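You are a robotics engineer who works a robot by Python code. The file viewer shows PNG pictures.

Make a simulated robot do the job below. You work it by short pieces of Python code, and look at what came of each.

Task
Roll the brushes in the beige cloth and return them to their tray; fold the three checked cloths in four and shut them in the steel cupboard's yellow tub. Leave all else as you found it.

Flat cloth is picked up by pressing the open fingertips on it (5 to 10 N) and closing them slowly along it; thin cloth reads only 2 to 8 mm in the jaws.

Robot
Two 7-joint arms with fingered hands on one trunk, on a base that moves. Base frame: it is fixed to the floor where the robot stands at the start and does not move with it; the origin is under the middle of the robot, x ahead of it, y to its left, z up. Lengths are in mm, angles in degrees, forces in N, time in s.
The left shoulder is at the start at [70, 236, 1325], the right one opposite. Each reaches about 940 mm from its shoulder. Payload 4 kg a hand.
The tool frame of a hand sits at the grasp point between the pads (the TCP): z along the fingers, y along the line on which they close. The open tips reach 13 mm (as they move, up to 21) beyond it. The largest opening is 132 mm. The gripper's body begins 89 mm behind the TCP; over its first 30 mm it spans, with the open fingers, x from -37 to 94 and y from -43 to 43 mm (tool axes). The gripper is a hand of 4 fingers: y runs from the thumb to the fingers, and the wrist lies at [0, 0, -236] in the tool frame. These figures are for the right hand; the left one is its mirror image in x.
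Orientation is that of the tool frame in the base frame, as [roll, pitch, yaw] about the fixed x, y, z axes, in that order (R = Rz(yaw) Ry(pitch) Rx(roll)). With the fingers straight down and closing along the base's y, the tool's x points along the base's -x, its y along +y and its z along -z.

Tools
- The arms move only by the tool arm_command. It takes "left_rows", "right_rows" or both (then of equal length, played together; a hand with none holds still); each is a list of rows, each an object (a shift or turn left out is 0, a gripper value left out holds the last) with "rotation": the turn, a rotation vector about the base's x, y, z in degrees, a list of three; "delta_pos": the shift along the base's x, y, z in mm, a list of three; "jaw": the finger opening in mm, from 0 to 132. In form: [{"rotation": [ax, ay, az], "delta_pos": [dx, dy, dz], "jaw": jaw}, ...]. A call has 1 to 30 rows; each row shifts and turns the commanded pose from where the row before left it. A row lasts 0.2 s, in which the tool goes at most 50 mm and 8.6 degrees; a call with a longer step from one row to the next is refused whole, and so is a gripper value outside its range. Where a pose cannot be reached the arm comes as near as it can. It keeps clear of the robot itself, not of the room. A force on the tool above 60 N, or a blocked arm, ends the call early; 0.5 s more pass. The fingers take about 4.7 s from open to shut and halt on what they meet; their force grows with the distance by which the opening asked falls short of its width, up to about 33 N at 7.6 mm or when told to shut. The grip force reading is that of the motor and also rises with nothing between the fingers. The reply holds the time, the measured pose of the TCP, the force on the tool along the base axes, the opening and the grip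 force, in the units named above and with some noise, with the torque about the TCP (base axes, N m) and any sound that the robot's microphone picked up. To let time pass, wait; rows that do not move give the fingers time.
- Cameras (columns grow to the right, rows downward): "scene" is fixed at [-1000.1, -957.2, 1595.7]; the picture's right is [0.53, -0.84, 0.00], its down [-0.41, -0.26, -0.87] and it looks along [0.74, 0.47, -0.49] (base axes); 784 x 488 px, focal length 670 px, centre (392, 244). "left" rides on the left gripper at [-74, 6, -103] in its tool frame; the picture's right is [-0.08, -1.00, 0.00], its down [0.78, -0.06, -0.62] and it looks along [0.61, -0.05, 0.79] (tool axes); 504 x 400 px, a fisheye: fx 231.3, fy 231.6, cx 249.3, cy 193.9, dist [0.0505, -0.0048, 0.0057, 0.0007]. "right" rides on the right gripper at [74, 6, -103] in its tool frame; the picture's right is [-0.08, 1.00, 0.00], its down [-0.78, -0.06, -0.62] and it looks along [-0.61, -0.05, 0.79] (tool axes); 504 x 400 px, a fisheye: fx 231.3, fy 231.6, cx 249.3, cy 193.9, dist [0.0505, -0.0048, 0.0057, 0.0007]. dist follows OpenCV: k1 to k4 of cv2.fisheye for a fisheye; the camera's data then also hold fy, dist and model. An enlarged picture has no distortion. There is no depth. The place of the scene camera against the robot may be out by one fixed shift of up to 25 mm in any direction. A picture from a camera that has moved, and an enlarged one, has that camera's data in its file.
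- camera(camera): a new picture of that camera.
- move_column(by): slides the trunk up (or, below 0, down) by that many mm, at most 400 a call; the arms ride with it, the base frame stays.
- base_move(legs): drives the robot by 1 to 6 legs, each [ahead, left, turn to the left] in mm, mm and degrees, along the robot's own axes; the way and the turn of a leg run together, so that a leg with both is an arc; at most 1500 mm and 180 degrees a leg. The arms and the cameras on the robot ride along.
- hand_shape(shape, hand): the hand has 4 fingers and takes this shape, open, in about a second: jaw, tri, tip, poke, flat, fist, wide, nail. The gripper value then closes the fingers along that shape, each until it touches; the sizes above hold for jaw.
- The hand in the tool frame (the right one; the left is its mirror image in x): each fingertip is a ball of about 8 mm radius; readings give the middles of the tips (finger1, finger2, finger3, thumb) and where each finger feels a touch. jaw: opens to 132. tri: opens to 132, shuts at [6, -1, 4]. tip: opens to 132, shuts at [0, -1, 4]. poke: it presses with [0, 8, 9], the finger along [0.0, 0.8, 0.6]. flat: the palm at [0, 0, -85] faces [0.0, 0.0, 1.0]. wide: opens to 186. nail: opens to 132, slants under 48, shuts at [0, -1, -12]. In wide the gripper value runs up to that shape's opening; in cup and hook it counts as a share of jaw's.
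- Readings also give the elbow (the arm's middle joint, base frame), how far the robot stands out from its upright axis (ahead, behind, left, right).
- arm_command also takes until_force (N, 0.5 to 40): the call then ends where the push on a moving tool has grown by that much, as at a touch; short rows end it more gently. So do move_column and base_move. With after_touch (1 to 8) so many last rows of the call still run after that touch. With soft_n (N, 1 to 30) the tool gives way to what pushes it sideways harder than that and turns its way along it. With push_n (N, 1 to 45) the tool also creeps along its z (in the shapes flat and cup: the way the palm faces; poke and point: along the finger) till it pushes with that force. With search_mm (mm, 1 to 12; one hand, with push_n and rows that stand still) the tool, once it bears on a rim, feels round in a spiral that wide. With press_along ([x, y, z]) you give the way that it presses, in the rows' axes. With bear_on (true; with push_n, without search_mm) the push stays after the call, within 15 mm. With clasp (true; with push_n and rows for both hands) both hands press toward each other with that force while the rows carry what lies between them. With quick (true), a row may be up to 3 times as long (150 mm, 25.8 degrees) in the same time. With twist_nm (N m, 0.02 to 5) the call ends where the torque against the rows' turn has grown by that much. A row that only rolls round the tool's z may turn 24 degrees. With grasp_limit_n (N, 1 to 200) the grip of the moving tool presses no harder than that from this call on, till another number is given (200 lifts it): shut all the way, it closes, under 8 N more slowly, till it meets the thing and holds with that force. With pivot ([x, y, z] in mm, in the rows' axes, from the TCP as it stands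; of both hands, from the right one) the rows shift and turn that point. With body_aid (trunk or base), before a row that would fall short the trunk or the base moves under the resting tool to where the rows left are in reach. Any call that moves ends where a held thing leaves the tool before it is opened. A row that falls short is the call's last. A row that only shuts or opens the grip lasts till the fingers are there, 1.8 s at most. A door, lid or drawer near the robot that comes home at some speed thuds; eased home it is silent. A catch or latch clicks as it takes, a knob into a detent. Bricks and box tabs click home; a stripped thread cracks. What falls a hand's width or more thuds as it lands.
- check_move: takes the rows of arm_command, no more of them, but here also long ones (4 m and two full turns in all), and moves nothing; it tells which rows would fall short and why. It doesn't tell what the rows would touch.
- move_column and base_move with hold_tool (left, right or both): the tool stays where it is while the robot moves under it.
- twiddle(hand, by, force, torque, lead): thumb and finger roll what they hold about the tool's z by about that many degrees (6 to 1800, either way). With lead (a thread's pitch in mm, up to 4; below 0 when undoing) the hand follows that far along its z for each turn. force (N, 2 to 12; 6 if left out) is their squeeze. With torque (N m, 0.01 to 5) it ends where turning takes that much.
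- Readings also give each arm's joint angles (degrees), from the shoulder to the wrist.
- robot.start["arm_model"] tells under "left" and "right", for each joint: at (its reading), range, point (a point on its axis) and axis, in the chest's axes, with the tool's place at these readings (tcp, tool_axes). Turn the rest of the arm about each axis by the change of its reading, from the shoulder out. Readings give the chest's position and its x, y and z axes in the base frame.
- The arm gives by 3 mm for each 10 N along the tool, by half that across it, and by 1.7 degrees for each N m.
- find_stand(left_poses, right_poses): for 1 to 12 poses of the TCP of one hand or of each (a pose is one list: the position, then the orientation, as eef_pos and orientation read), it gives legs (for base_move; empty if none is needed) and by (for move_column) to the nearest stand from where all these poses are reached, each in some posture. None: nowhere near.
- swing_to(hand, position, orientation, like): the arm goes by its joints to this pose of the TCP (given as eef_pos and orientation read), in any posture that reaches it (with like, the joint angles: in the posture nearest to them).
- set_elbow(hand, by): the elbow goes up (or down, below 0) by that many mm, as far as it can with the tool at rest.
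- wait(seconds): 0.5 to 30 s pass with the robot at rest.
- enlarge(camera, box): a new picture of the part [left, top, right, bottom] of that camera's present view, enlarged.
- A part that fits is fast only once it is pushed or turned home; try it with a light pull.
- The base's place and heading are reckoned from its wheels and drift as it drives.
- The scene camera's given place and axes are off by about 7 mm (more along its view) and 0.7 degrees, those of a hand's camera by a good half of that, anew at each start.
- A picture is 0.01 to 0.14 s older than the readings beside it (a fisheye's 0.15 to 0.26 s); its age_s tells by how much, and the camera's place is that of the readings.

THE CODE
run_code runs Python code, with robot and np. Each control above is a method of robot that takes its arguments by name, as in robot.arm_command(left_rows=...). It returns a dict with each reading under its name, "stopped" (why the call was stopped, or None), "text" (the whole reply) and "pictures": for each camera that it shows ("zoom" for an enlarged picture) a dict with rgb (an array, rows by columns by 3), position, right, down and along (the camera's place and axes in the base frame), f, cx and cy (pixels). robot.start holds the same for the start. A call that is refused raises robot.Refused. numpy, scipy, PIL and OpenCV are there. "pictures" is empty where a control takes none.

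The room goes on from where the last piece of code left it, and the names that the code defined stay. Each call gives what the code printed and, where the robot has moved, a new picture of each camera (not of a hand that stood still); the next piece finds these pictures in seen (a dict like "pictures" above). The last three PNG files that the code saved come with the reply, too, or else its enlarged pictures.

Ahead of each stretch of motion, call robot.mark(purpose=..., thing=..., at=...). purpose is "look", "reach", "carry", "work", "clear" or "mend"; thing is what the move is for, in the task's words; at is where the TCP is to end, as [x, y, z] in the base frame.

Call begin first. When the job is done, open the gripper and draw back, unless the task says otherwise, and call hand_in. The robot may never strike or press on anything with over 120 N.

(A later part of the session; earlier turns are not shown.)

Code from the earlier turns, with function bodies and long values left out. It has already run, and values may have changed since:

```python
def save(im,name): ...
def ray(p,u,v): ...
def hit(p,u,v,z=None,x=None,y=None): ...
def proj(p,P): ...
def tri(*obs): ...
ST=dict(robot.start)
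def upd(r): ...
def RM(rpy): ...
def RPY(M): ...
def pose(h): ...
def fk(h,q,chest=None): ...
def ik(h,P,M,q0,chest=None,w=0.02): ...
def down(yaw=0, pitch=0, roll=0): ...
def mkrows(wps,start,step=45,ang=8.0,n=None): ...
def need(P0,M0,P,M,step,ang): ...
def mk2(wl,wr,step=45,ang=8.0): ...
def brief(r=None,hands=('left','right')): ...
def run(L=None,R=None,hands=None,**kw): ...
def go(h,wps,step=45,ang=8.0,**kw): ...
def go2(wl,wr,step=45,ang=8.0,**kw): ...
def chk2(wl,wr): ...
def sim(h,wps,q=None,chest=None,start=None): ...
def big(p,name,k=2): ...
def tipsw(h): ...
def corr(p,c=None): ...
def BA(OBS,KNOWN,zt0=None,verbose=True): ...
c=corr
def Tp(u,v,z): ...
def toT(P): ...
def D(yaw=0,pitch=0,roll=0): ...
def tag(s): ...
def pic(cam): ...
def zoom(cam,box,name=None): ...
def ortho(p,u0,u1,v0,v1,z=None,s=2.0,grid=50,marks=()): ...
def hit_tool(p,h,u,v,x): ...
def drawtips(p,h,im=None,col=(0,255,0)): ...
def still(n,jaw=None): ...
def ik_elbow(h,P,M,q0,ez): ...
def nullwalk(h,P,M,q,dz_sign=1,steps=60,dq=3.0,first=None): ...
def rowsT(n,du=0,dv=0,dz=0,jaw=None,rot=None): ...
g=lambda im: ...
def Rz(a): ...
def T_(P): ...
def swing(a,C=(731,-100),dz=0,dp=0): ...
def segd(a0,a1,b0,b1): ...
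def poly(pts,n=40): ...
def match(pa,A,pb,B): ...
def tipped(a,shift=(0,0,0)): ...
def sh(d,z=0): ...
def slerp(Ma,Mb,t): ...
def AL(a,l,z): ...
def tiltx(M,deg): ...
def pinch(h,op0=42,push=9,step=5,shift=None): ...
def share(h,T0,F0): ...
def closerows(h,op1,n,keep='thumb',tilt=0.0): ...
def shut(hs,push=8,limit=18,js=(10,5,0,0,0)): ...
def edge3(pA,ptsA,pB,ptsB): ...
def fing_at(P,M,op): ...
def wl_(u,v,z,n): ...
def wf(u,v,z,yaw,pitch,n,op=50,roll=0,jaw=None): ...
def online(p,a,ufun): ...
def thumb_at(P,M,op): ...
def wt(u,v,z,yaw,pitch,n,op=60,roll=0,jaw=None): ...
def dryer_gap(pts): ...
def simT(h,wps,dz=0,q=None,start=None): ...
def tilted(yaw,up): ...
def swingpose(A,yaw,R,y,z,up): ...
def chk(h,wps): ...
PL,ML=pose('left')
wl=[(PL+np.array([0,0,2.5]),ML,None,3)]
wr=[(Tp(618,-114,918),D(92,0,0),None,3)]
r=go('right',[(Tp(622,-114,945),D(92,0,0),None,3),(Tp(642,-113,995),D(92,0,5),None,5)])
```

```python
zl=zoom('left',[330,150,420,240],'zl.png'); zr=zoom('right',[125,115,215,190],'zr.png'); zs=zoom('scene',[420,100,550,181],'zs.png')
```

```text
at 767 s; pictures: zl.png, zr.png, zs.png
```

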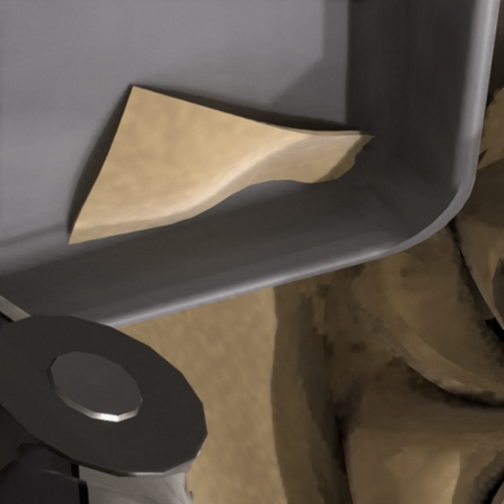

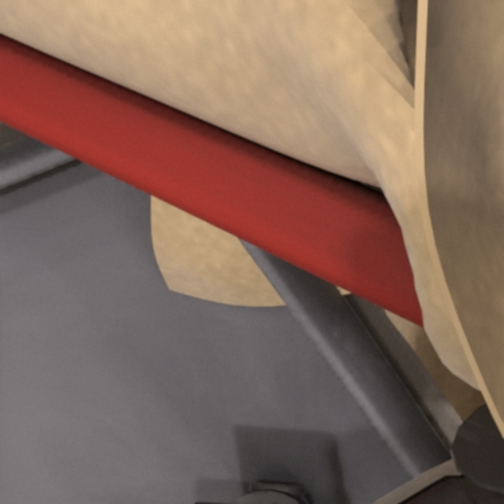

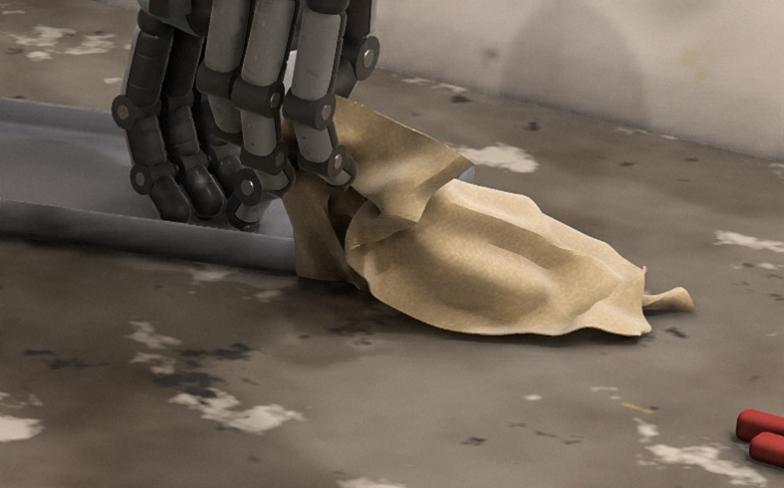

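```python
robot.mark(purpose='mend',thing='beige cloth',at=list(map(float,Tp(585,-88,926))))
PL,ML=pose('left')
r=go2([(PL+np.array([0,0,1.0]),ML,None,2),(PL+np.array([0,0,2.0]),ML,None,3)],[(Tp(630,-102,955),D(92,0,2),None,2),(Tp(612,-92,927),D(92,0,0),None,3)]); brief(None)
print(T_(pose('right')[0]))
r=go('right',[(Tp(580,-86,926),D(92,0,0),None,8)],until_force=7); brief(r); print(T_(pose('right')[0]))
zl=zoom('left',[310,130,440,260],'zl.png')
```

```text
l p [731.6, -103.1, 918.9] o [-179.8, -0.2, 163.1] F [0.0, 0.3, 5.4] op 10.2 g 1.0 q [30, -4, -8, 63, 12, -94, 76]
r p [595.5, -164.6, 927.6] o [-179.9, 0.3, -94.6] F [2.0, -0.5, 0.2] op 0.0 g 20.1 q [77, -10, -113, 60, -65, -1, -20]
  > left joints allow a turn about the tool's z of: [360.0, 0.0]
  > right joints allow a turn about the tool's z of: [210.0, -170.0]
  > stops so far: 1, the hardest at 64 N
l p [731.6, -103.1, 918.9] o [-179.8, -0.2, 163.1] F [0.0, 0.3, 5.4] op 10.2 g 1.0 q [30, -4, -8, 63, 12, -94, 76]
r p [595.5, -164.6, 927.6] o [-179.9, 0.3, -94.6] F [2.0, -0.5, 0.2] op 0.0 g 20.1 q [77, -10, -113, 60, -65, -1, -20]
[611.  -91.9 927.6]
r p [579.1, -159.6, 927.1] o [180.0, -0.1, -94.7] F [3.1, -1.0, -0.5] op 0.0 g 19.9 q [77, -10, -113, 63, -66, -3, -18]
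  > right hand out of reach, approached as far as the arm can: row 6 (row 6: the arm would meet the other arm; short by 4.0 mm and 0.0 degrees)
  > right joints allow a turn about the tool's z of: [210.0, -70.0]
  > stops so far: 1, the hardest at 64 N
l p [730.7, -102.6, 919.0] o [-179.8, -0.3, 163.2] F [-1.6, 0.5, 6.2] op 10.2 g 1.1 q [30, -4, -8, 63, 13, -94, 76]
r p [579.1, -159.6, 927.1] o [180.0, -0.1, -94.7] F [3.1, -1.0, -0.5] op 0.0 g 19.9 q [77, -10, -113, 63, -66, -3, -18]
  > right hand out of reach, approached as far as the arm can: row 6 (row 6: the arm would meet the other arm; short by 4.0 mm and 0.0 degrees)
  > right joints allow a turn about the tool's z of: [210.0, -70.0]
  > stops so far: 1, the hardest at 64 N
[594.1 -88.9 927.1]
at 770 s; pictures: scene, right, zl.png
```

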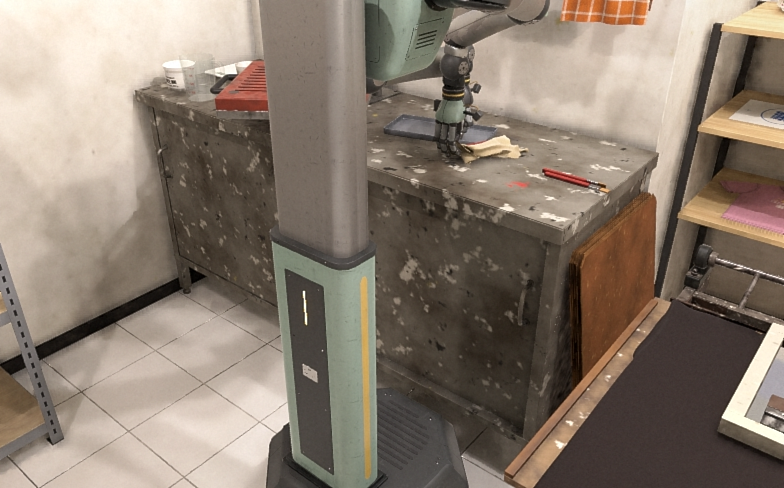

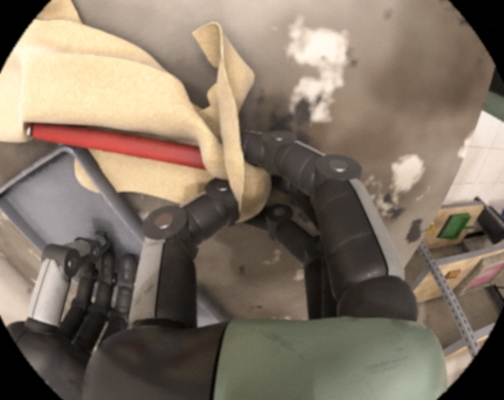

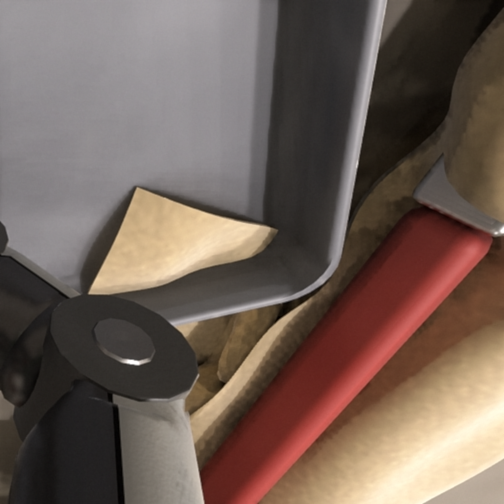

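```python
r=run(L=still(3),push_n=18,bear_on=True); brief(r,('left',))
w=[(Tp(565,-100,927),D(92,0,8),None,8)]
print(chk('right',w)['text'][:100])
r=go('right',w,until_force=6); brief(r); print(T_(pose('right')[0]))
zl=zoom('left',[310,130,440,260],'zl.png')
```

```text
l p [731.2, -102.6, 918.7] o [-179.8, -0.1, 163.2] F [-4.4, 1.0, 17.5] op 10.8 g 1.4 q [31, -4, -8, 62, 12, -93, 76]
  > left joints allow a turn about the tool's z of: [360.0, 0.0]
  > stops so far: 1, the hardest at 64 N
l p [731.2, -102.6, 918.7] o [-179.8, -0.1, 163.2] F [-4.4, 1.0, 17.5] op 10.8 g 1.4 q [31, -4, -8, 62, 12, -93, 76]
  > left joints allow a turn about the tool's z of: [360.0, 0.0]
  > stops so far: 1, the hardest at 64 N
every row is in reach
right fingertips at the last pose, as now bent (base frame): [[550.0, -190.0, 922.0], [536.0, -165.0, 919.0], [555.0, -145.0, 930.0], [550.0, -167.0, 925.0]]
every row is in reach
right fingertips at the last pose, as now bent (base frame): [[550.0, -190.0, 
STOPPED: stopped in row 5 (right hand): the force on the tool changed by as much as was asked; the commanded pose now lies on the row's line, as far along as the tool got
r p [571.0, -163.5, 927.5] o [-179.5, 3.3, -95.3] F [3.4, -1.2, -0.2] op 0.0 g 20.0 q [76, -5, -111, 69, -63, -6, -16]
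  > right joints allow a turn about the tool's z of: [210.0, -180.0]
  > stops so far: 1, the hardest at 64 N
  > stopped in row 5 (right hand): the force on the tool changed by as much as was asked; the commanded pose now lies on the row's line, as far along as the tool got
STOPPED: stopped in row 5 (right hand): the force on the tool changed by as much as was asked; the commanded pose now lies on the row's line, as far along as the tool got
l p [731.0, -103.0, 918.5] o [-179.8, -0.1, 163.1] F [-4.2, 1.6, 17.3] op 11.0 g 1.0 q [31, -4, -8, 62, 12, -93, 76]
r p [571.0, -163.5, 927.5] o [-179.5, 3.3, -95.3] F [3.4, -1.2, -0.2] op 0.0 g 20.0 q [76, -5, -111, 69, -63, -6, -16]
  > right joints allow a turn about the tool's z of: [210.0, -180.0]
  > stops so far: 1, the hardest at 64 N
  > stopped in row 5 (right hand): the force on the tool changed by as much as was asked; the commanded pose now lies on the row's line, as far along as the tool got
[586.5 -93.7 927.5]
at 773 s; pictures: scene, right, zl.png
```

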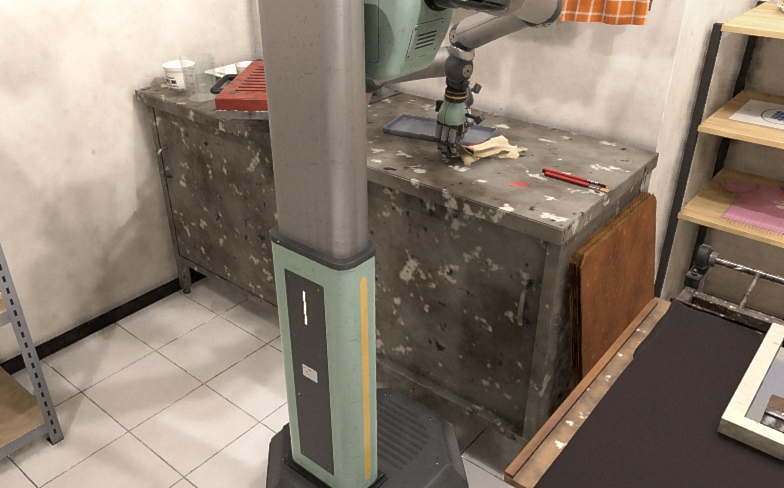

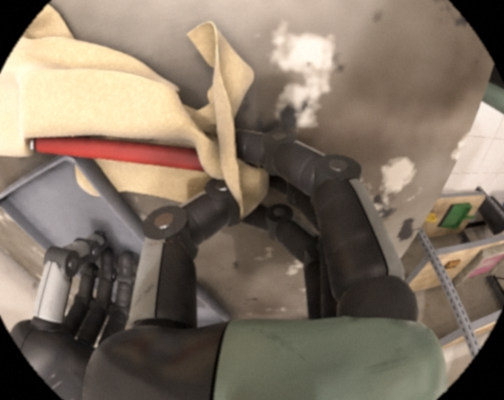

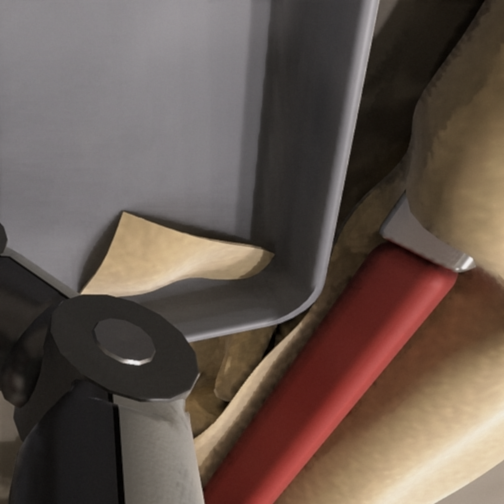

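```python
for n,q in dict(V0=(124,212),V1=(274,256),V2=(82,293),mid=(180,282),wallbase_r=(245,225),wallbase_r2=(262,60)).items():
    print(n,T_(hit(c(zl),*q,z=906)))
for n,q in dict(rimc=(315,300),rim_n=(190,338),rim_r=(360,100)).items():
    print(n,T_(hit(c(zl),*q,z=921)))
zr=zoom('right',[50,130,160,220],'zr.png'); zs=zoom('scene',[420,105,520,167],'zs.png'); zl=zoom('left',[315,165,405,255],'zl.png')
```

```text
V0 [723.3 -80.8 906. ]
V1 [ 707.  -118.6  906. ]
V2 [699.1 -75.2 906. ]
mid [700.6 -98.5 906. ]
wallbase_r [ 717.1 -108.9  906. ]
wallbase_r2 [757.  -99.9 906. ]
rimc [ 706.8 -119.4  921. ]
rim_n [697.  -95.4 921. ]
rim_r [ 755.1 -109.1  921. ]
at 775 s; pictures: zr.png, zs.png, zl.png
```

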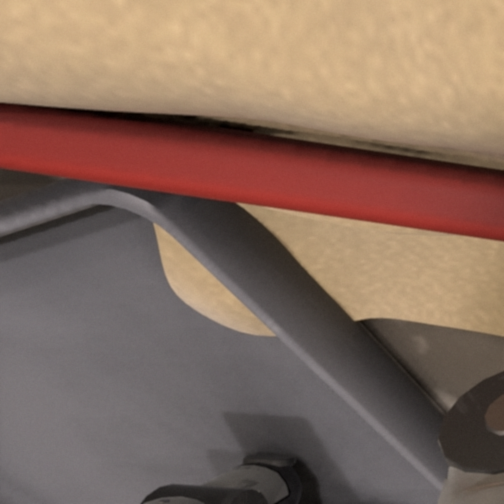

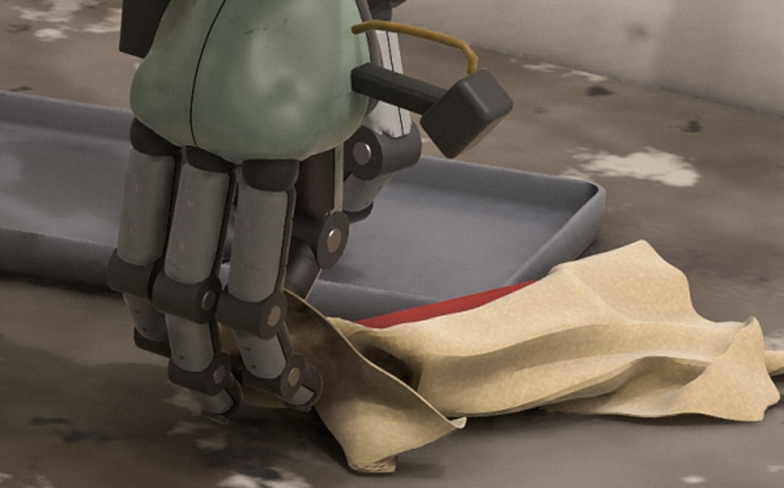

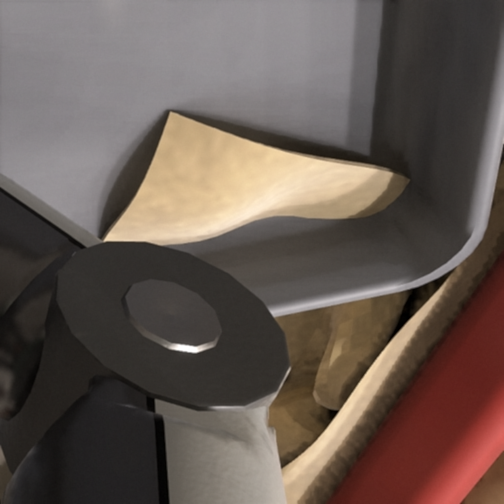

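```python
w=[(Tp(566,-99,927),D(92,0,5),None,10)]
r=go('right',w,until_force=7); brief(r); print(T_(pose('right')[0]))
zl=zoom('left',[310,140,430,260],'zl.png'); zr=zoom('right',[40,120,180,230],'zr.png')
```

```text
r p [553.0, -165.8, 927.6] o [-179.5, 5.6, -94.5] F [8.9, -1.2, -0.5] op 0.0 g 19.9 q [76, -1, -110, 76, -62, -8, -15]
  > right joints allow a turn about the tool's z of: [200.0, -180.0]
  > stops so far: 1, the hardest at 64 N
l p [731.0, -103.3, 918.4] o [-179.8, -0.1, 163.1] F [-5.1, 0.8, 17.7] op 10.8 g 0.7 q [31, -4, -8, 62, 12, -94, 76]
r p [553.0, -165.8, 927.6] o [-179.5, 5.6, -94.5] F [8.9, -1.2, -0.5] op 0.0 g 19.9 q [76, -1, -110, 76, -62, -8, -15]
  > right joints allow a turn about the tool's z of: [200.0, -180.0]
  > stops so far: 1, the hardest at 64 N
[568.9 -98.2 927.6]
at 778 s; pictures: scene, right, zl.png, zr.png
```

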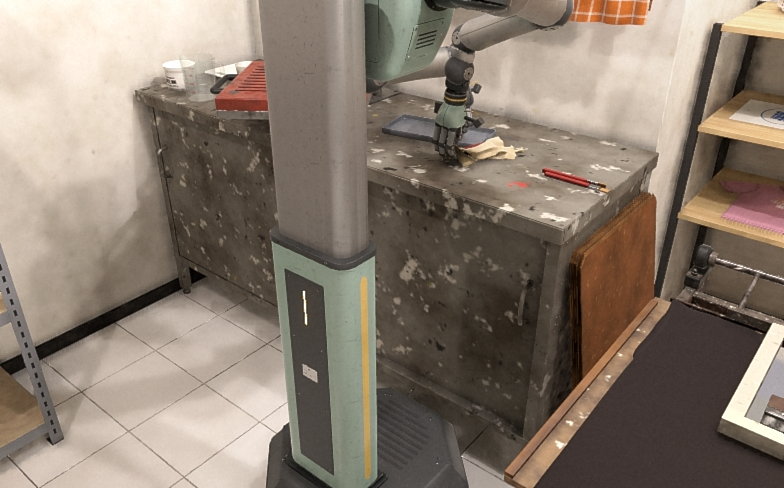

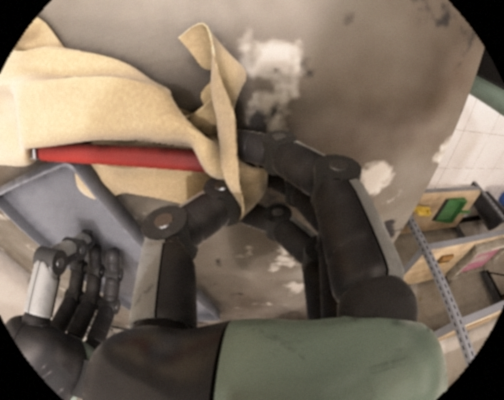

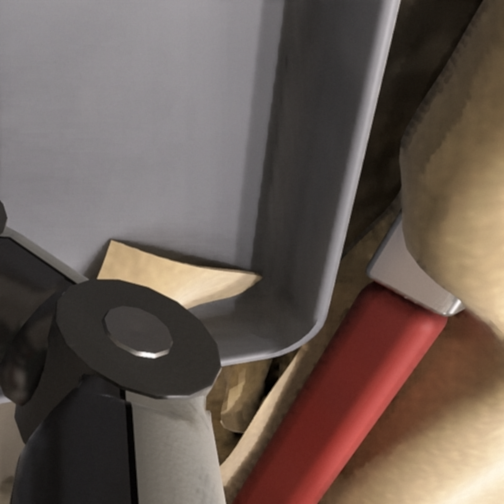

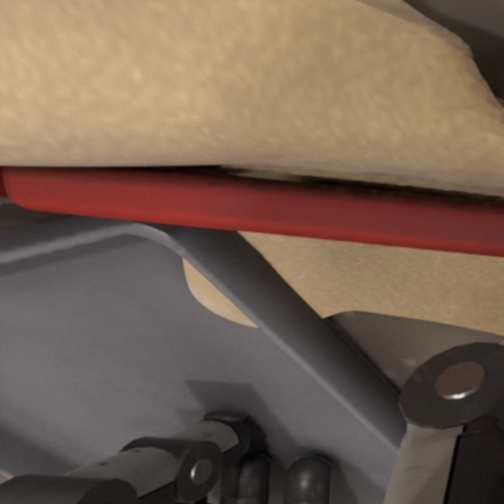

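```python
zs0=zoom('scene',[420,100,550,181],'zs.png')
for zz in (902,906,910,914): print(zz,T_(hit(c(zs0),297,277,z=zz)),T_(hit(c(zs0),345,280,z=zz)))
print('tray bottom edge',T_(hit(c(zs0),290,272,z=902)),T_(hit(c(zs0),10,228,z=902)),'rim',T_(hit(c(zs0),285,238,z=921)),T_(hit(c(zs0),10,201,z=921)))
for n,q in dict(V0=(111,240),V1=(261,277)).items(): print(n,T_(hit(c(zl),*q,z=908)))
for n,q in dict(rimc=(310,340),rim_n=(225,362),rim_r=(385,50)).items(): print(n,T_(hit(c(zl),*q,z=921)))
for n,q in dict(rimc=(150,228),rim_n=(400,440),rim_r=(10,255)).items(): print('R',n,T_(hit(c(zr),*q,z=921)))
for zz in (902,906,910,914): print(zz,T_(hit(c(zr),325,318,z=zz)),T_(hit(c(zr),238,231,z=zz)),T_(hit(c(zr),345,311,z=zz)),T_(hit(c(zr),405,385,z=zz)))
zr2=zoom('right',[70,160,150,225],'zr2.png')
```

```text
902 [713.1 -75.  902. ] [724.5 -95.2 902. ]
906 [704.2 -80.6 906. ] [ 715.6 -100.7  906. ]
910 [695.2 -86.2 910. ] [ 706.6 -106.1  910. ]
914 [686.3 -91.8 914. ] [ 697.6 -111.6  914. ]
tray bottom edge [716.5 -68.6 902. ] [678.5  72.8 902. ] rim [710.8 -68.3 921. ] [667.4  65.1 921. ]
V0 [711.6 -77.1 908. ]
V1 [ 697.8 -111.6  908. ]
rimc [ 691.3 -117.1  921. ]
rim_n [ 685.7 -101.3  921. ]
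rim_r [ 757.5 -106.1  921. ]
R rimc [ 685.6 -113.5  921. ]
R rim_n [662.2 -25.5 921. ]
R rim_r [ 724.3 -107.6  921. ]
902 [677.1 -65.8 902. ] [684.7 -99.3 902. ] [669.5 -68.5 902. ] [664.8 -31.7 902. ]
906 [673.4 -69.5 906. ] [ 680.8 -102.   906. ] [666.  -72.1 906. ] [661.5 -36.5 906. ]
910 [669.7 -73.2 910. ] [ 676.9 -104.5  910. ] [662.6 -75.6 910. ] [658.2 -41.3 910. ]
914 [666.1 -76.9 914. ] [ 672.9 -107.1  914. ] [659.1 -79.3 914. ] [654.9 -46.2 914. ]
at 778 s; pictures: zs.png, zr2.png
```

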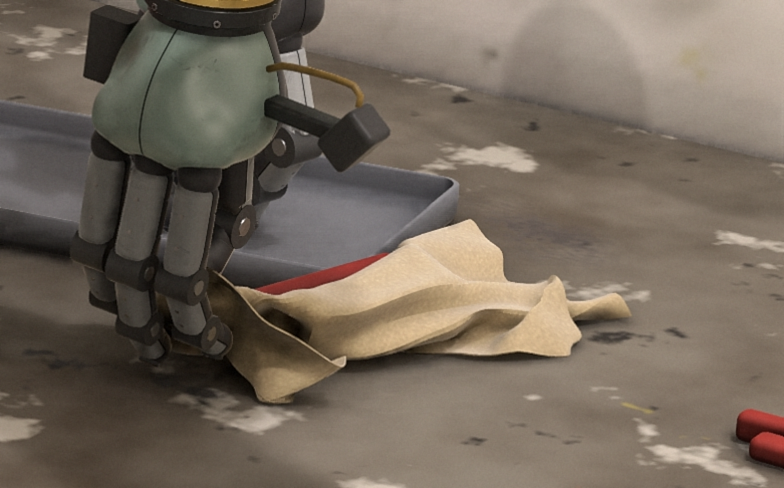

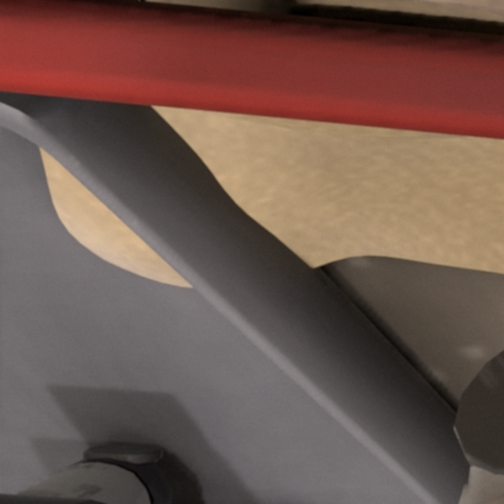

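```python
V1=np.array([700,-110.])
def arc(a,R,z): return Tp(V1[0]-R*np.cos(np.radians(a)),V1[1]-R*np.sin(np.radians(a)),z)
w=[(arc(0,127,926),D(92,0,4),None,2),(arc(15,125,926),D(102,0,2),None,3),(arc(32,123,926),D(115,0,0),None,4)]
r=chk('right',w)
if 'every row' in r['text']:
    r=go('right',w); brief(r); print(T_(pose('right')[0]))
    zl=zoom('left',[300,150,430,280],'zl.png'); zs=zoom('scene',[420,105,550,186],'zs.png')
```

```text
every row is in reach
right fingertips at the last pose, as now bent (base frame): [[577.0, -265.0, 924.0], [557.0, -247.0, 918.0], [564.0, -221.0, 925.0], [569.0, -243.0, 924.0]]
r p [569.1, -240.1, 926.6] o [-179.9, 0.3, -71.8] F [8.7, 6.9, -1.2] op 0.0 g 20.1 q [81, 3, -117, 78, -61, -4, -38]
  > right joints allow a turn about the tool's z of: [220.0, -150.0]
  > stops so far: 1, the hardest at 64 N
l p [731.4, -103.8, 918.4] o [-179.6, -0.1, 163.1] F [-5.0, -1.8, 17.0] op 10.8 g 1.2 q [31, -4, -8, 62, 12, -94, 76]
r p [569.1, -240.1, 926.6] o [-179.9, 0.3, -71.8] F [8.7, 6.9, -1.2] op 0.0 g 20.1 q [81, 3, -117, 78, -61, -4, -38]
  > right joints allow a turn about the tool's z of: [220.0, -150.0]
  > stops so far: 1, the hardest at 64 N
[ 593.8 -170.   926.6]
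at 780 s; pictures: scene, right, zl.png, zs.png
```

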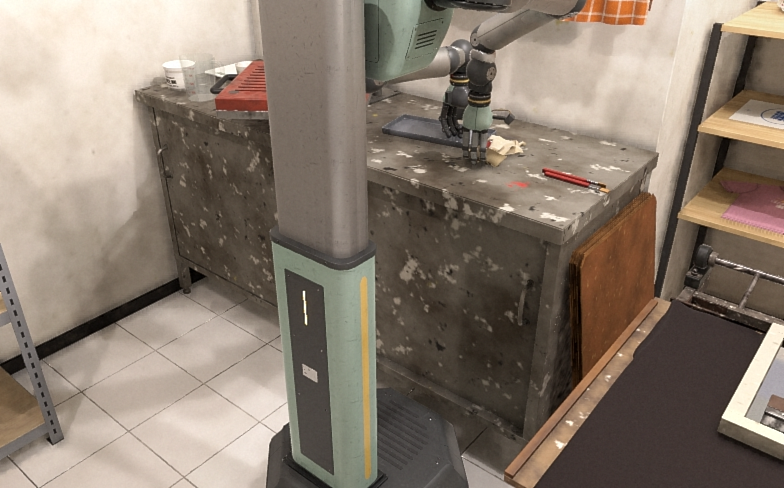

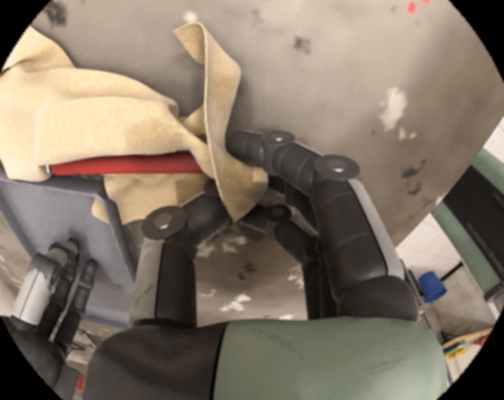

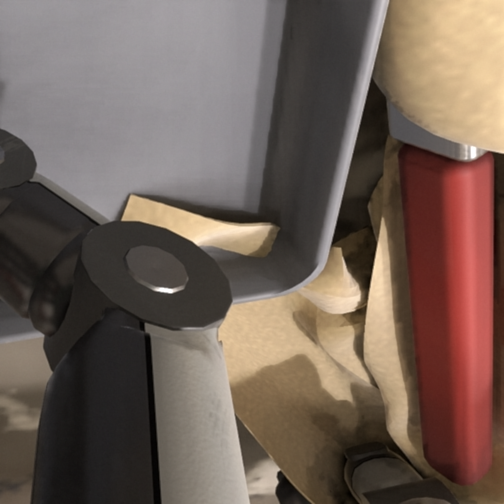

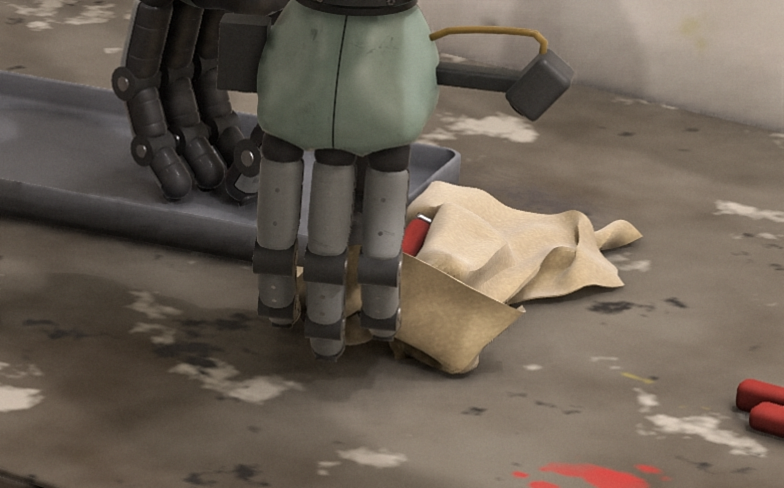

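```python
A0=np.array([690,-90,905.])
def sph(az,el,R): 
    a,e=np.radians(az),np.radians(el)
    return Tp(*(A0+R*np.array([-np.cos(e)*np.cos(a),-np.cos(e)*np.sin(a),np.sin(e)])))
w=[(sph(38,25,118),D(112,0,2),None,2),(sph(38,50,116),D(105,0,6),None,3),(sph(45,72,116),D(98,0,10),None,3)]
w2=[(sph(45,75,165),D(98,0,10),None,12)]
r=chk('right',w+w2)
if 'every row' in r['text']:
    r=go('right',w); brief(None); print(T_(pose('right')[0]))
    r=go('right',w2,until_force=7); brief(r); print(T_(pose('right')[0]))
    zl=zoom('left',[300,150,430,280],'zl.png'); zs=zoom('scene',[420,95,550,176],'zs.png')
```

```text
every row is in reach
right fingertips at the last pose, as now bent (base frame): [[643.0, -225.0, 1058.0], [628.0, -201.0, 1055.0], [642.0, -180.0, 1067.0], [640.0, -202.0, 1062.0]]
r p [642.6, -198.5, 1013.6] o [-179.1, 9.6, -88.9] F [0.3, 0.3, -2.1] op 0.0 g 19.9 q [85, 2, -106, 69, -64, 5, -30]
  > right joints allow a turn about the tool's z of: [150.0, -150.0]
  > stops so far: 1, the hardest at 64 N
l p [731.5, -104.0, 918.4] o [-179.7, 0.0, 163.1] F [-3.8, 0.0, 18.1] op 11.0 g 1.2 q [31, -4, -8, 62, 12, -93, 76]
r p [642.6, -198.5, 1013.6] o [-179.1, 9.6, -88.9] F [0.3, 0.3, -2.1] op 0.0 g 19.9 q [85, 2, -106, 69, -64, 5, -30]
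[ 661.8 -119.9 1013.6]
STOPPED: stopped in row 4 (right hand): the force on the tool changed by as much as was asked; the commanded pose now lies on the row's line, as far along as the tool got
r p [642.6, -198.1, 1020.6] o [-179.0, 9.5, -88.9] F [0.9, 0.9, -4.7] op 0.0 g 20.3 q [86, 3, -106, 70, -64, 5, -30]
  > right joints allow a turn about the tool's z of: [150.0, -150.0]
  > stops so far: 1, the hardest at 64 N
  > stopped in row 4 (right hand): the force on the tool changed by as much as was asked; the commanded pose now lies on the row's line, as far along as the tool got
STOPPED: stopped in row 4 (right hand): the force on the tool changed by as much as was asked; the commanded pose now lies on the row's line, as far along as the tool got
l p [732.0, -103.9, 918.2] o [-179.7, 0.1, 163.1] F [-2.5, -0.7, 18.4] op 11.0 g 0.6 q [31, -4, -8, 62, 12, -93, 76]
r p [642.6, -198.1, 1020.6] o [-179.0, 9.5, -88.9] F [0.9, 0.9, -4.7] op 0.0 g 20.3 q [86, 3, -106, 70, -64, 5, -30]
  > right joints allow a turn about the tool's z of: [150.0, -150.0]
  > stops so far: 1, the hardest at 64 N
  > stopped in row 4 (right hand): the force on the tool changed by as much as was asked; the commanded pose now lies on the row's line, as far along as the tool got
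[ 661.7 -119.5 1020.6]
at 784 s; pictures: scene, right, zl.png, zs.png
```

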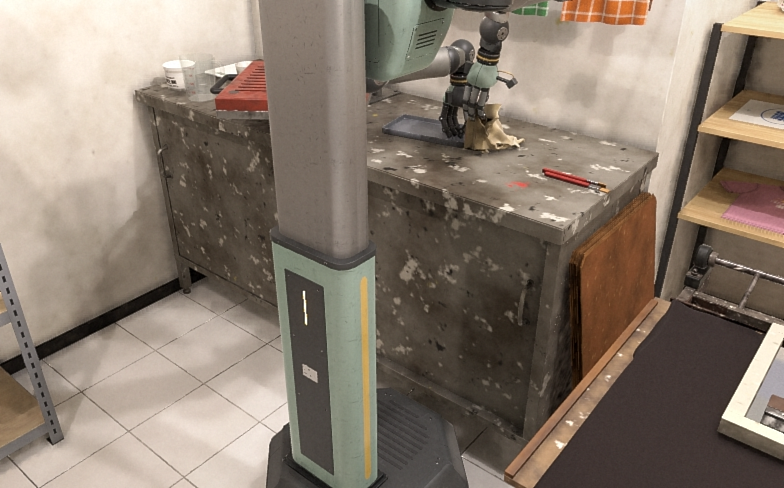

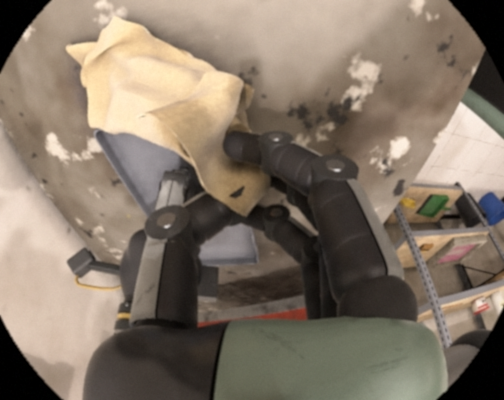

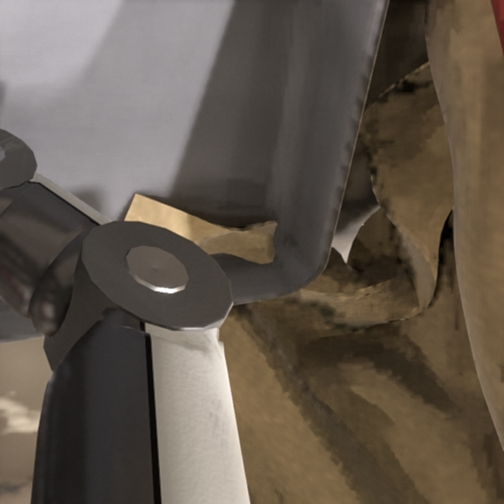

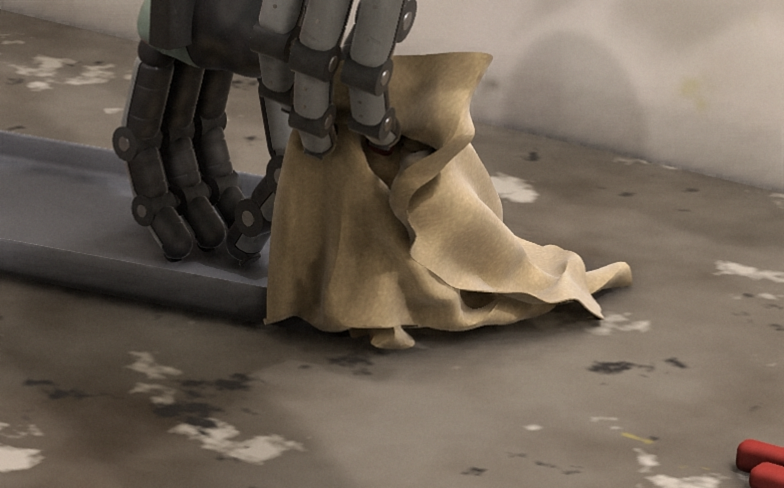

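```python
robot.mark(purpose='mend',thing='tray',at=list(map(float,Tp(668,-35,919))))
PL,ML=pose('left')
wl=[(PL,ML,None,2),(Tp(720,-12,950),D(-28,2,0),22,3),(Tp(668,-33,948),D(-75,2,0),40,7)]
wr=[(sph(44,62,108),D(100,0,8),None,2),(sph(42,38,108),D(107,0,5),None,3),(Tp(603,-165,930),D(112,0,3),None,7)]
r=chk2(wl,wr)
if 'every row' in r['text']:
    r=go2(wl,wr); brief(r); print(T_(pose('left')[0]),T_(pose('right')[0]))
    pl=pic('left'); big(pl,'l.png'); save(ortho(pl,600,850,-200,150,z=921,s=2.5),'o.png')
```

```text
every row is in reach
left fingertips at the last pose, as now bent (base frame): [[673.0, -133.0, 936.0], [669.0, -110.0, 936.0], [666.0, -87.0, 935.0], [646.0, -114.0, 937.0]]
right fingertips at the last pose, as now bent (base frame): [[591.0, -257.0, 930.0], [568.0, -239.0, 923.0], [579.0, -213.0, 933.0], [580.0, -236.0, 930.0]]
l p [658.5, -111.6, 939.4] o [178.1, 0.3, 97.8] F [1.3, -0.8, -0.2] op 40.5 g 0.0 q [17, -4, -5, 86, -15, -102, 35]
r p [579.8, -236.9, 931.5] o [-179.0, 3.4, -74.8] F [0.5, 0.3, -0.3] op 0.0 g 19.9 q [80, 5, -114, 78, -60, -4, -38]
  > left joints allow a turn about the tool's z of: [150.0, -200.0]
  > right joints allow a turn about the tool's z of: [230.0, -150.0]
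  > stops so far: 1, the hardest at 64 N
l p [658.5, -111.6, 939.4] o [178.1, 0.3, 97.8] F [1.3, -0.8, -0.2] op 40.5 g 0.0 q [17, -4, -5, 86, -15, -102, 35]
r p [579.8, -236.9, 931.5] o [-179.0, 3.4, -74.8] F [0.5, 0.3, -0.3] op 0.0 g 19.9 q [80, 5, -114, 78, -60, -4, -38]
  > left joints allow a turn about the tool's z of: [150.0, -200.0]
  > right joints allow a turn about the tool's z of: [230.0, -150.0]
  > stops so far: 1, the hardest at 64 N
[667.1 -31.7 939.4] [ 604.1 -165.5  931.5]
at 787 s; pictures: scene, right, left, l.png, o.png
```

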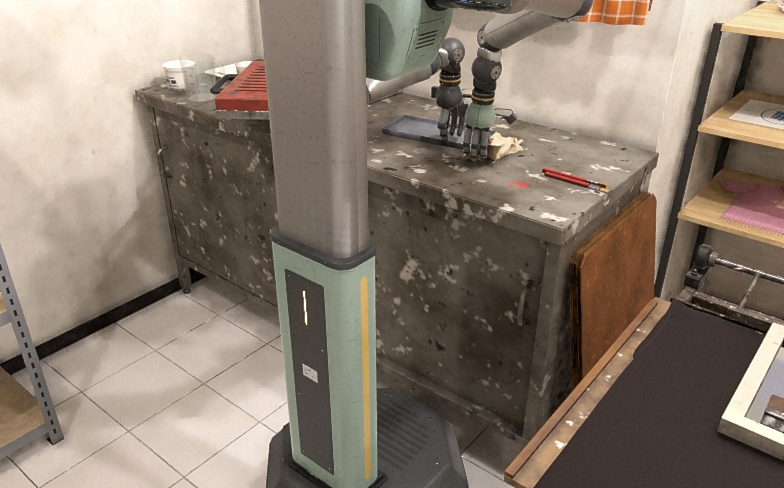

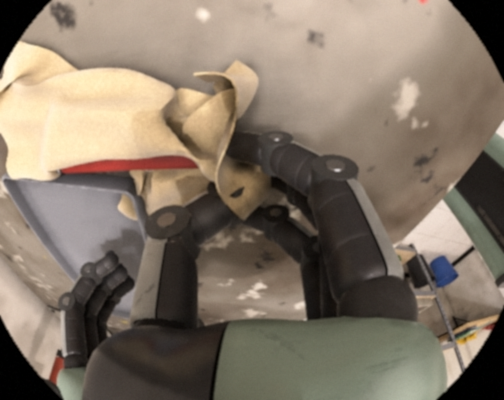

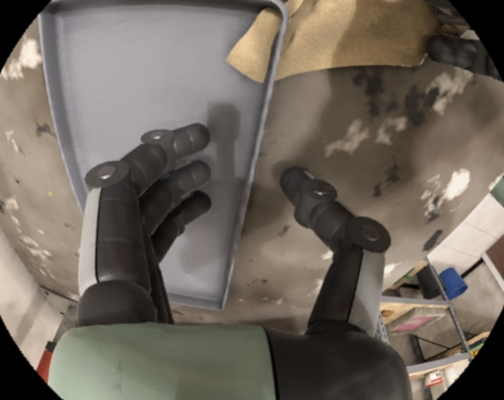

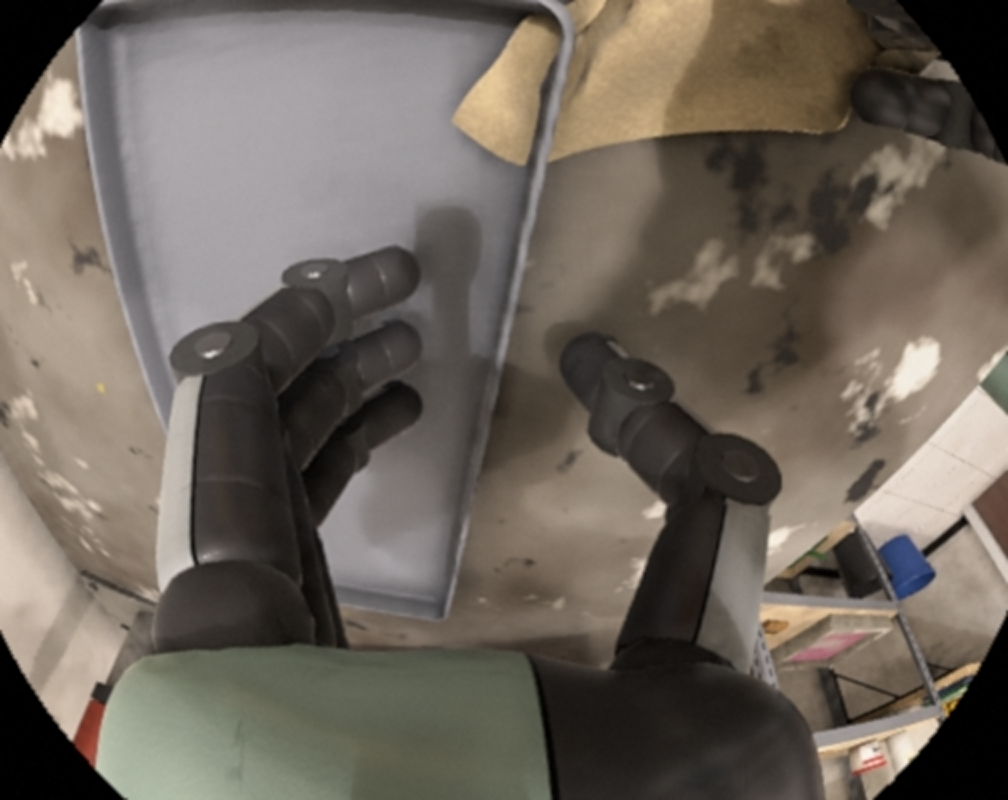

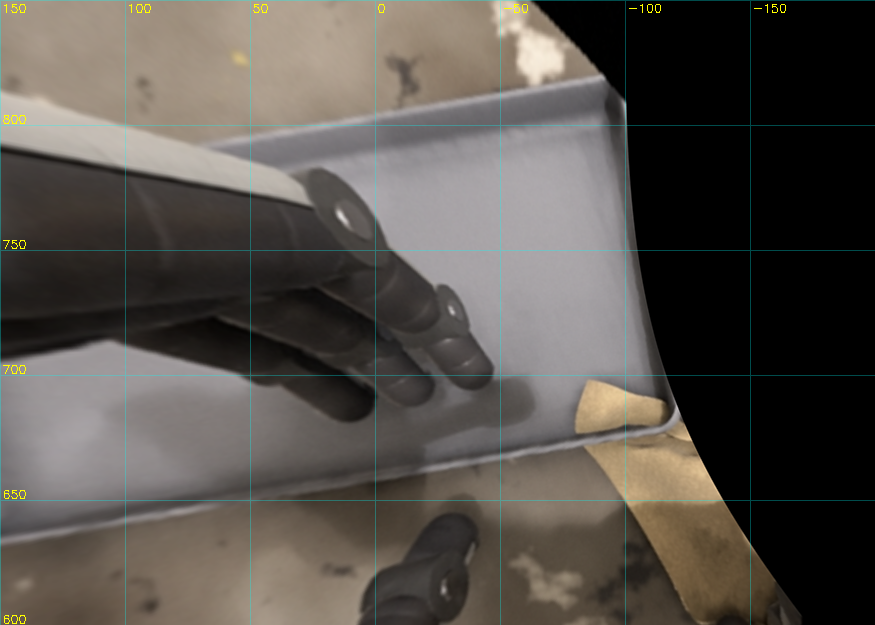

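```python
print(robot.start['arm_model']['left'] if False else [ (j['range']) for j in robot.start['arm_model']['left']['joints']] if isinstance(robot.start['arm_model']['left'],dict) and 'joints' in robot.start['arm_model']['left'] else robot.start['arm_model']['left'])
print({k:v for k,v in ST.items() if 'elbow' in k or 'trunk' in k})
g0=(Tp(666,-40,919),D(-80,2,0),None,3)
for w in [(Tp(675,-40,965),D(-80,0,0),None,5),(Tp(680,-40,975),D(-80,2,0),None,5),(Tp(690,-40,975),D(-80,6,0),None,5),(Tp(670,-40,975),D(-80,10,0),None,5),(Tp(690,-40,975),D(-80,0,-8),None,5)]:
    r=robot.check_move(left_rows=mkrows([g0,w],pose('left'),45,8)); print(T_(w[0]),r['text'][:330].replace('\n',' | ')); print()
```

```text
{'at': [-7.79, 5.39, -36.46, 94.37, 3.03, -84.75, 123.96], 'range': [[-66.0, 170.0], [-23.0, 147.0], [-147.0, 147.0], [2.0, 144.0], [-84.0, 84.0], [-115.0, 115.0], [-172.0, 172.0]], 'point': [[68.0, 163.5, 0.2], [68.0, 236.8, 0.1], [54.1, 246.5, -102.7], [46.4, 250.5, -347.7], [267.5, 84.7, -403.3], [332.5, 41.2, -410.2], [332.7, 41.0, -465.2]], 'axis': [[0.0, -1.0, 0.001], [0.991, -0.0001, -0.1341], [0.1335, -0.093, 0.9867], [-0.5991, -0.8007, 0.0056], [0.073, -0.0477, 0.9962], [-0.5561, -0.8311, 0.001], [-0.003, 0.0032, 1.0]], 'slides': [False, False, False, False, False, False, False], 'tcp': [333.2, 40.5, -646.5], 'tool_axes': [[-1.0, -0.0029, -0.003], [-0.0029, 1.0, -0.0032], [0.003, -0.0032, -1.0]]}
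{'left_elbow': [305.9, -11.9, 1125.8], 'right_elbow': [462.1, -479.9, 1375.0], 'trunk travel left (down, up)': [-928.0, 12.0]}
[675. -40. 965.] every row is in reach | left fingertips at the last pose, as now bent (base frame): [[695.0, -142.0, 960.0], [693.0, -119.0, 960.0], [692.0, -96.0, 960.0], [635.0, -123.0, 962.0]]

[680. -40. 975.] every row is in reach | left fingertips at the last pose, as now bent (base frame): [[700.0, -143.0, 971.0], [698.0, -120.0, 971.0], [697.0, -97.0, 971.0], [640.0, -123.0, 971.0]]

[690. -40. 975.] every row is in reach | left fingertips at the last pose, as now bent (base frame): [[710.0, -144.0, 973.0], [709.0, -121.0, 973.0], [707.0, -98.0, 972.0], [651.0, -125.0, 969.0]]

[670. -40. 975.] every row is in reach | left fingertips at the last pose, as now bent (base frame): [[690.0, -142.0, 975.0], [689.0, -119.0, 975.0], [687.0, -96.0, 974.0], [631.0, -122.0, 966.0]]

[690. -40. 975.] every row is in reach | left fingertips at the last pose, as now bent (base frame): [[709.0, -145.0, 972.0], [708.0, -122.0, 969.0], [707.0, -99.0, 966.0], [650.0, -125.0, 972.0]]
at 787 s; pictures: scene
```

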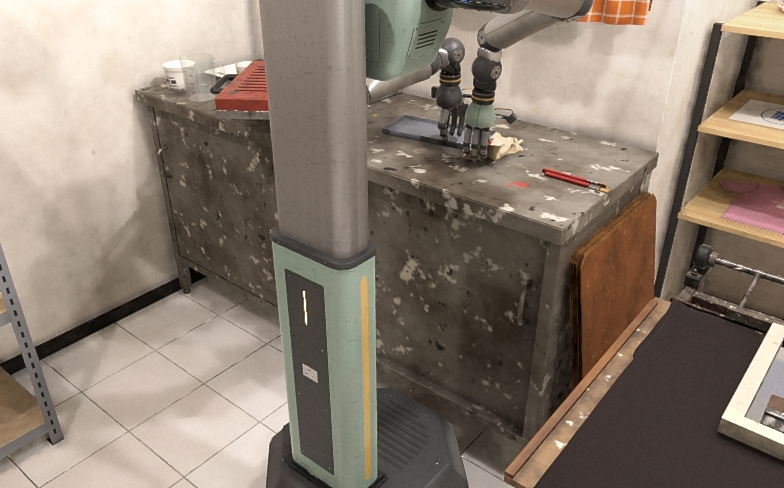

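```python
r=go('left',[(Tp(666,-40,930),D(-80,0,0),33,2),(Tp(666,-40,919.5),D(-80,0,0),22,2)])
r=run(L=[dict(delta_pos=[0,0,0],rotation=[0,0,0],jaw=j) for j in (14,6,0,0,0)],grasp_limit_n=30); brief(r,('left',)); print(T_(pose('left')[0]))
```

```text
l p [656.1, -120.6, 919.2] o [179.9, 0.0, 93.1] F [1.2, -1.0, -0.5] op 27.0 g 3.7 q [18, -5, -6, 82, -16, -100, 33]
  > left joints allow a turn about the tool's z of: [260.0, -190.0]
  > stops so far: 1, the hardest at 64 N
l p [655.8, -120.4, 919.2] o [179.7, 0.0, 93.1] F [0.4, -1.0, -0.4] op 7.2 g 30.3 q [17, -4, -6, 82, -16, -100, 33]
  > left joints allow a turn about the tool's z of: [260.0, -190.0]
  > stops so far: 1, the hardest at 64 N
l p [655.8, -120.4, 919.2] o [179.7, 0.0, 93.1] F [0.4, -1.0, -0.4] op 7.2 g 30.3 q [17, -4, -6, 82, -16, -100, 33]
  > left joints allow a turn about the tool's z of: [260.0, -190.0]
  > stops so far: 1, the hardest at 64 N
[665.5 -40.7 919.2]
at 791 s; pictures: scene, left
```

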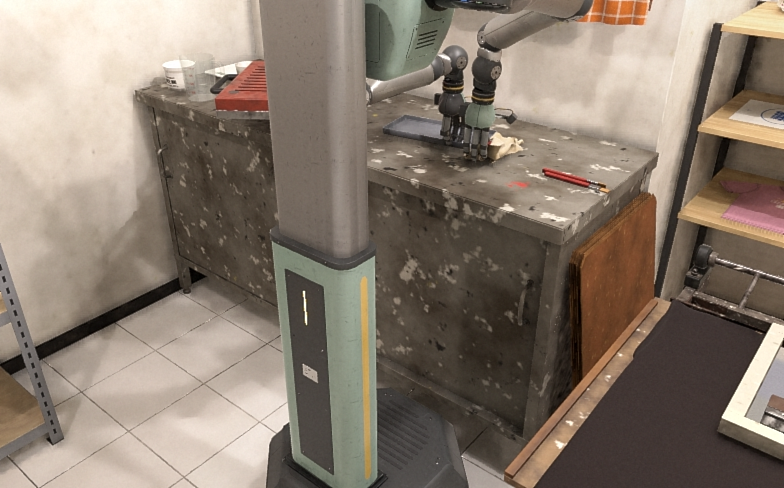

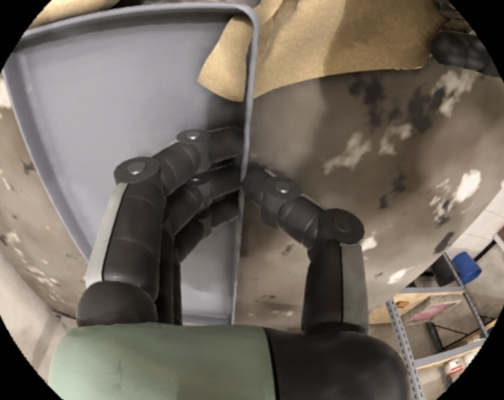

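```python
robot.mark(purpose='mend',thing='tray',at=list(map(float,Tp(676,-40,972))))
w=[(Tp(668,-40,940),D(-80,-3,0),None,3),(Tp(676,-39,972),D(-80,-5,0),None,4)]
r=chk('left',w)
r=go('left',w); brief(r); print(T_(pose('left')[0]),ST['left_torque'])
zs=zoom('scene',[380,90,550,196],'zs.png')
```

```text
every row is in reach
left fingertips at the last pose, as now bent (base frame): [[676.0, -142.0, 968.0], [674.0, -119.0, 967.0], [673.0, -96.0, 969.0], [660.0, -120.0, 972.0]]
l p [666.2, -120.0, 971.5] o [-175.0, -0.9, 93.1] F [-0.4, -1.8, -2.6] op 6.5 g 29.9 q [24, -7, -2, 81, -15, -111, 30]
  > left joints allow a turn about the tool's z of: [70.0, -190.0]
  > stops so far: 1, the hardest at 64 N
l p [666.2, -120.0, 971.5] o [-175.0, -0.9, 93.1] F [-0.4, -1.8, -2.6] op 6.5 g 29.9 q [24, -7, -2, 81, -15, -111, 30]
r p [580.3, -236.4, 931.9] o [-179.0, 3.4, -74.8] F [2.2, 1.1, 0.9] op 0.0 g 20.0 q [80, 5, -114, 78, -60, -4, -38]
  > left joints allow a turn about the tool's z of: [70.0, -190.0]
  > stops so far: 1, the hardest at 64 N
[675.8 -39.1 971.5] [0.12, 0.26, -0.08]
at 793 s; pictures: scene, left, zs.png
```

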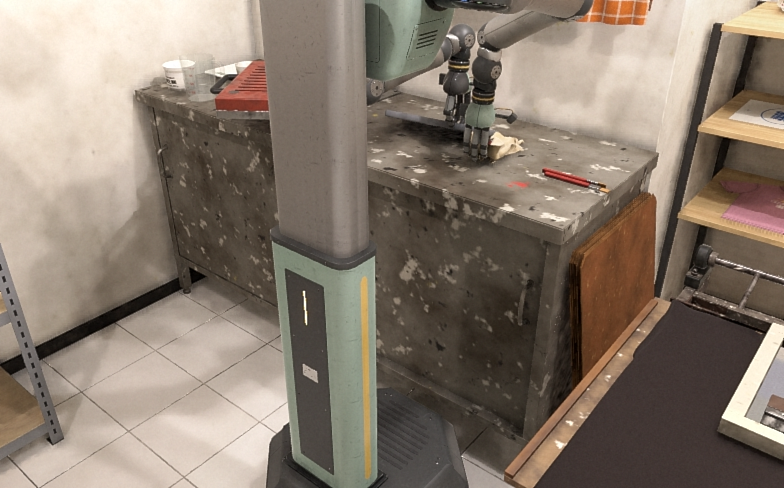

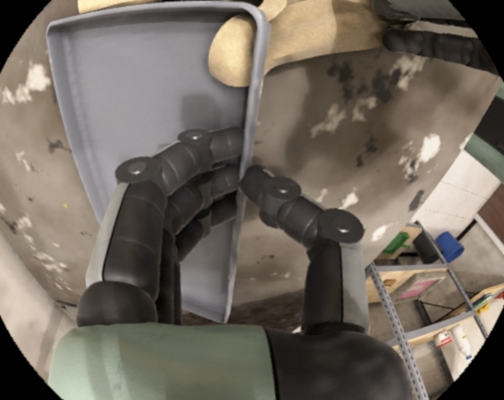

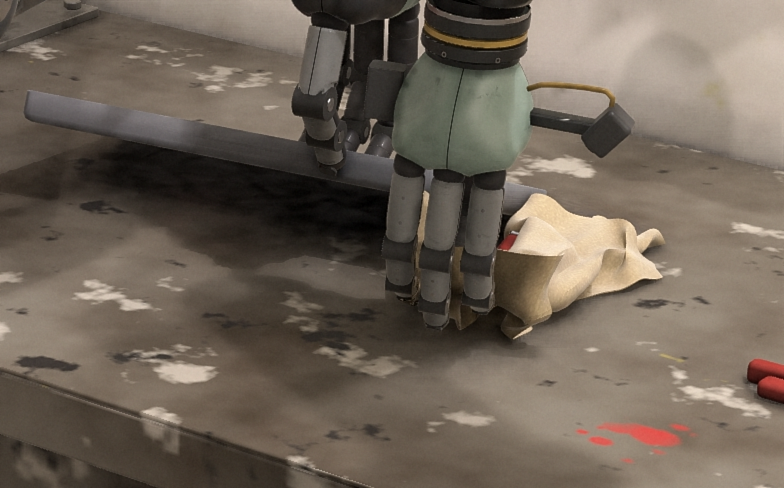

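```python
zl=zoom('left',[180,0,320,110],'zl.png'); pr=pic('right'); big(pr,'r.png'); zr=zoom('right',[60,130,220,260],'zr.png')
```

```text
at 793 s; pictures: zl.png, r.png, zr.png
```

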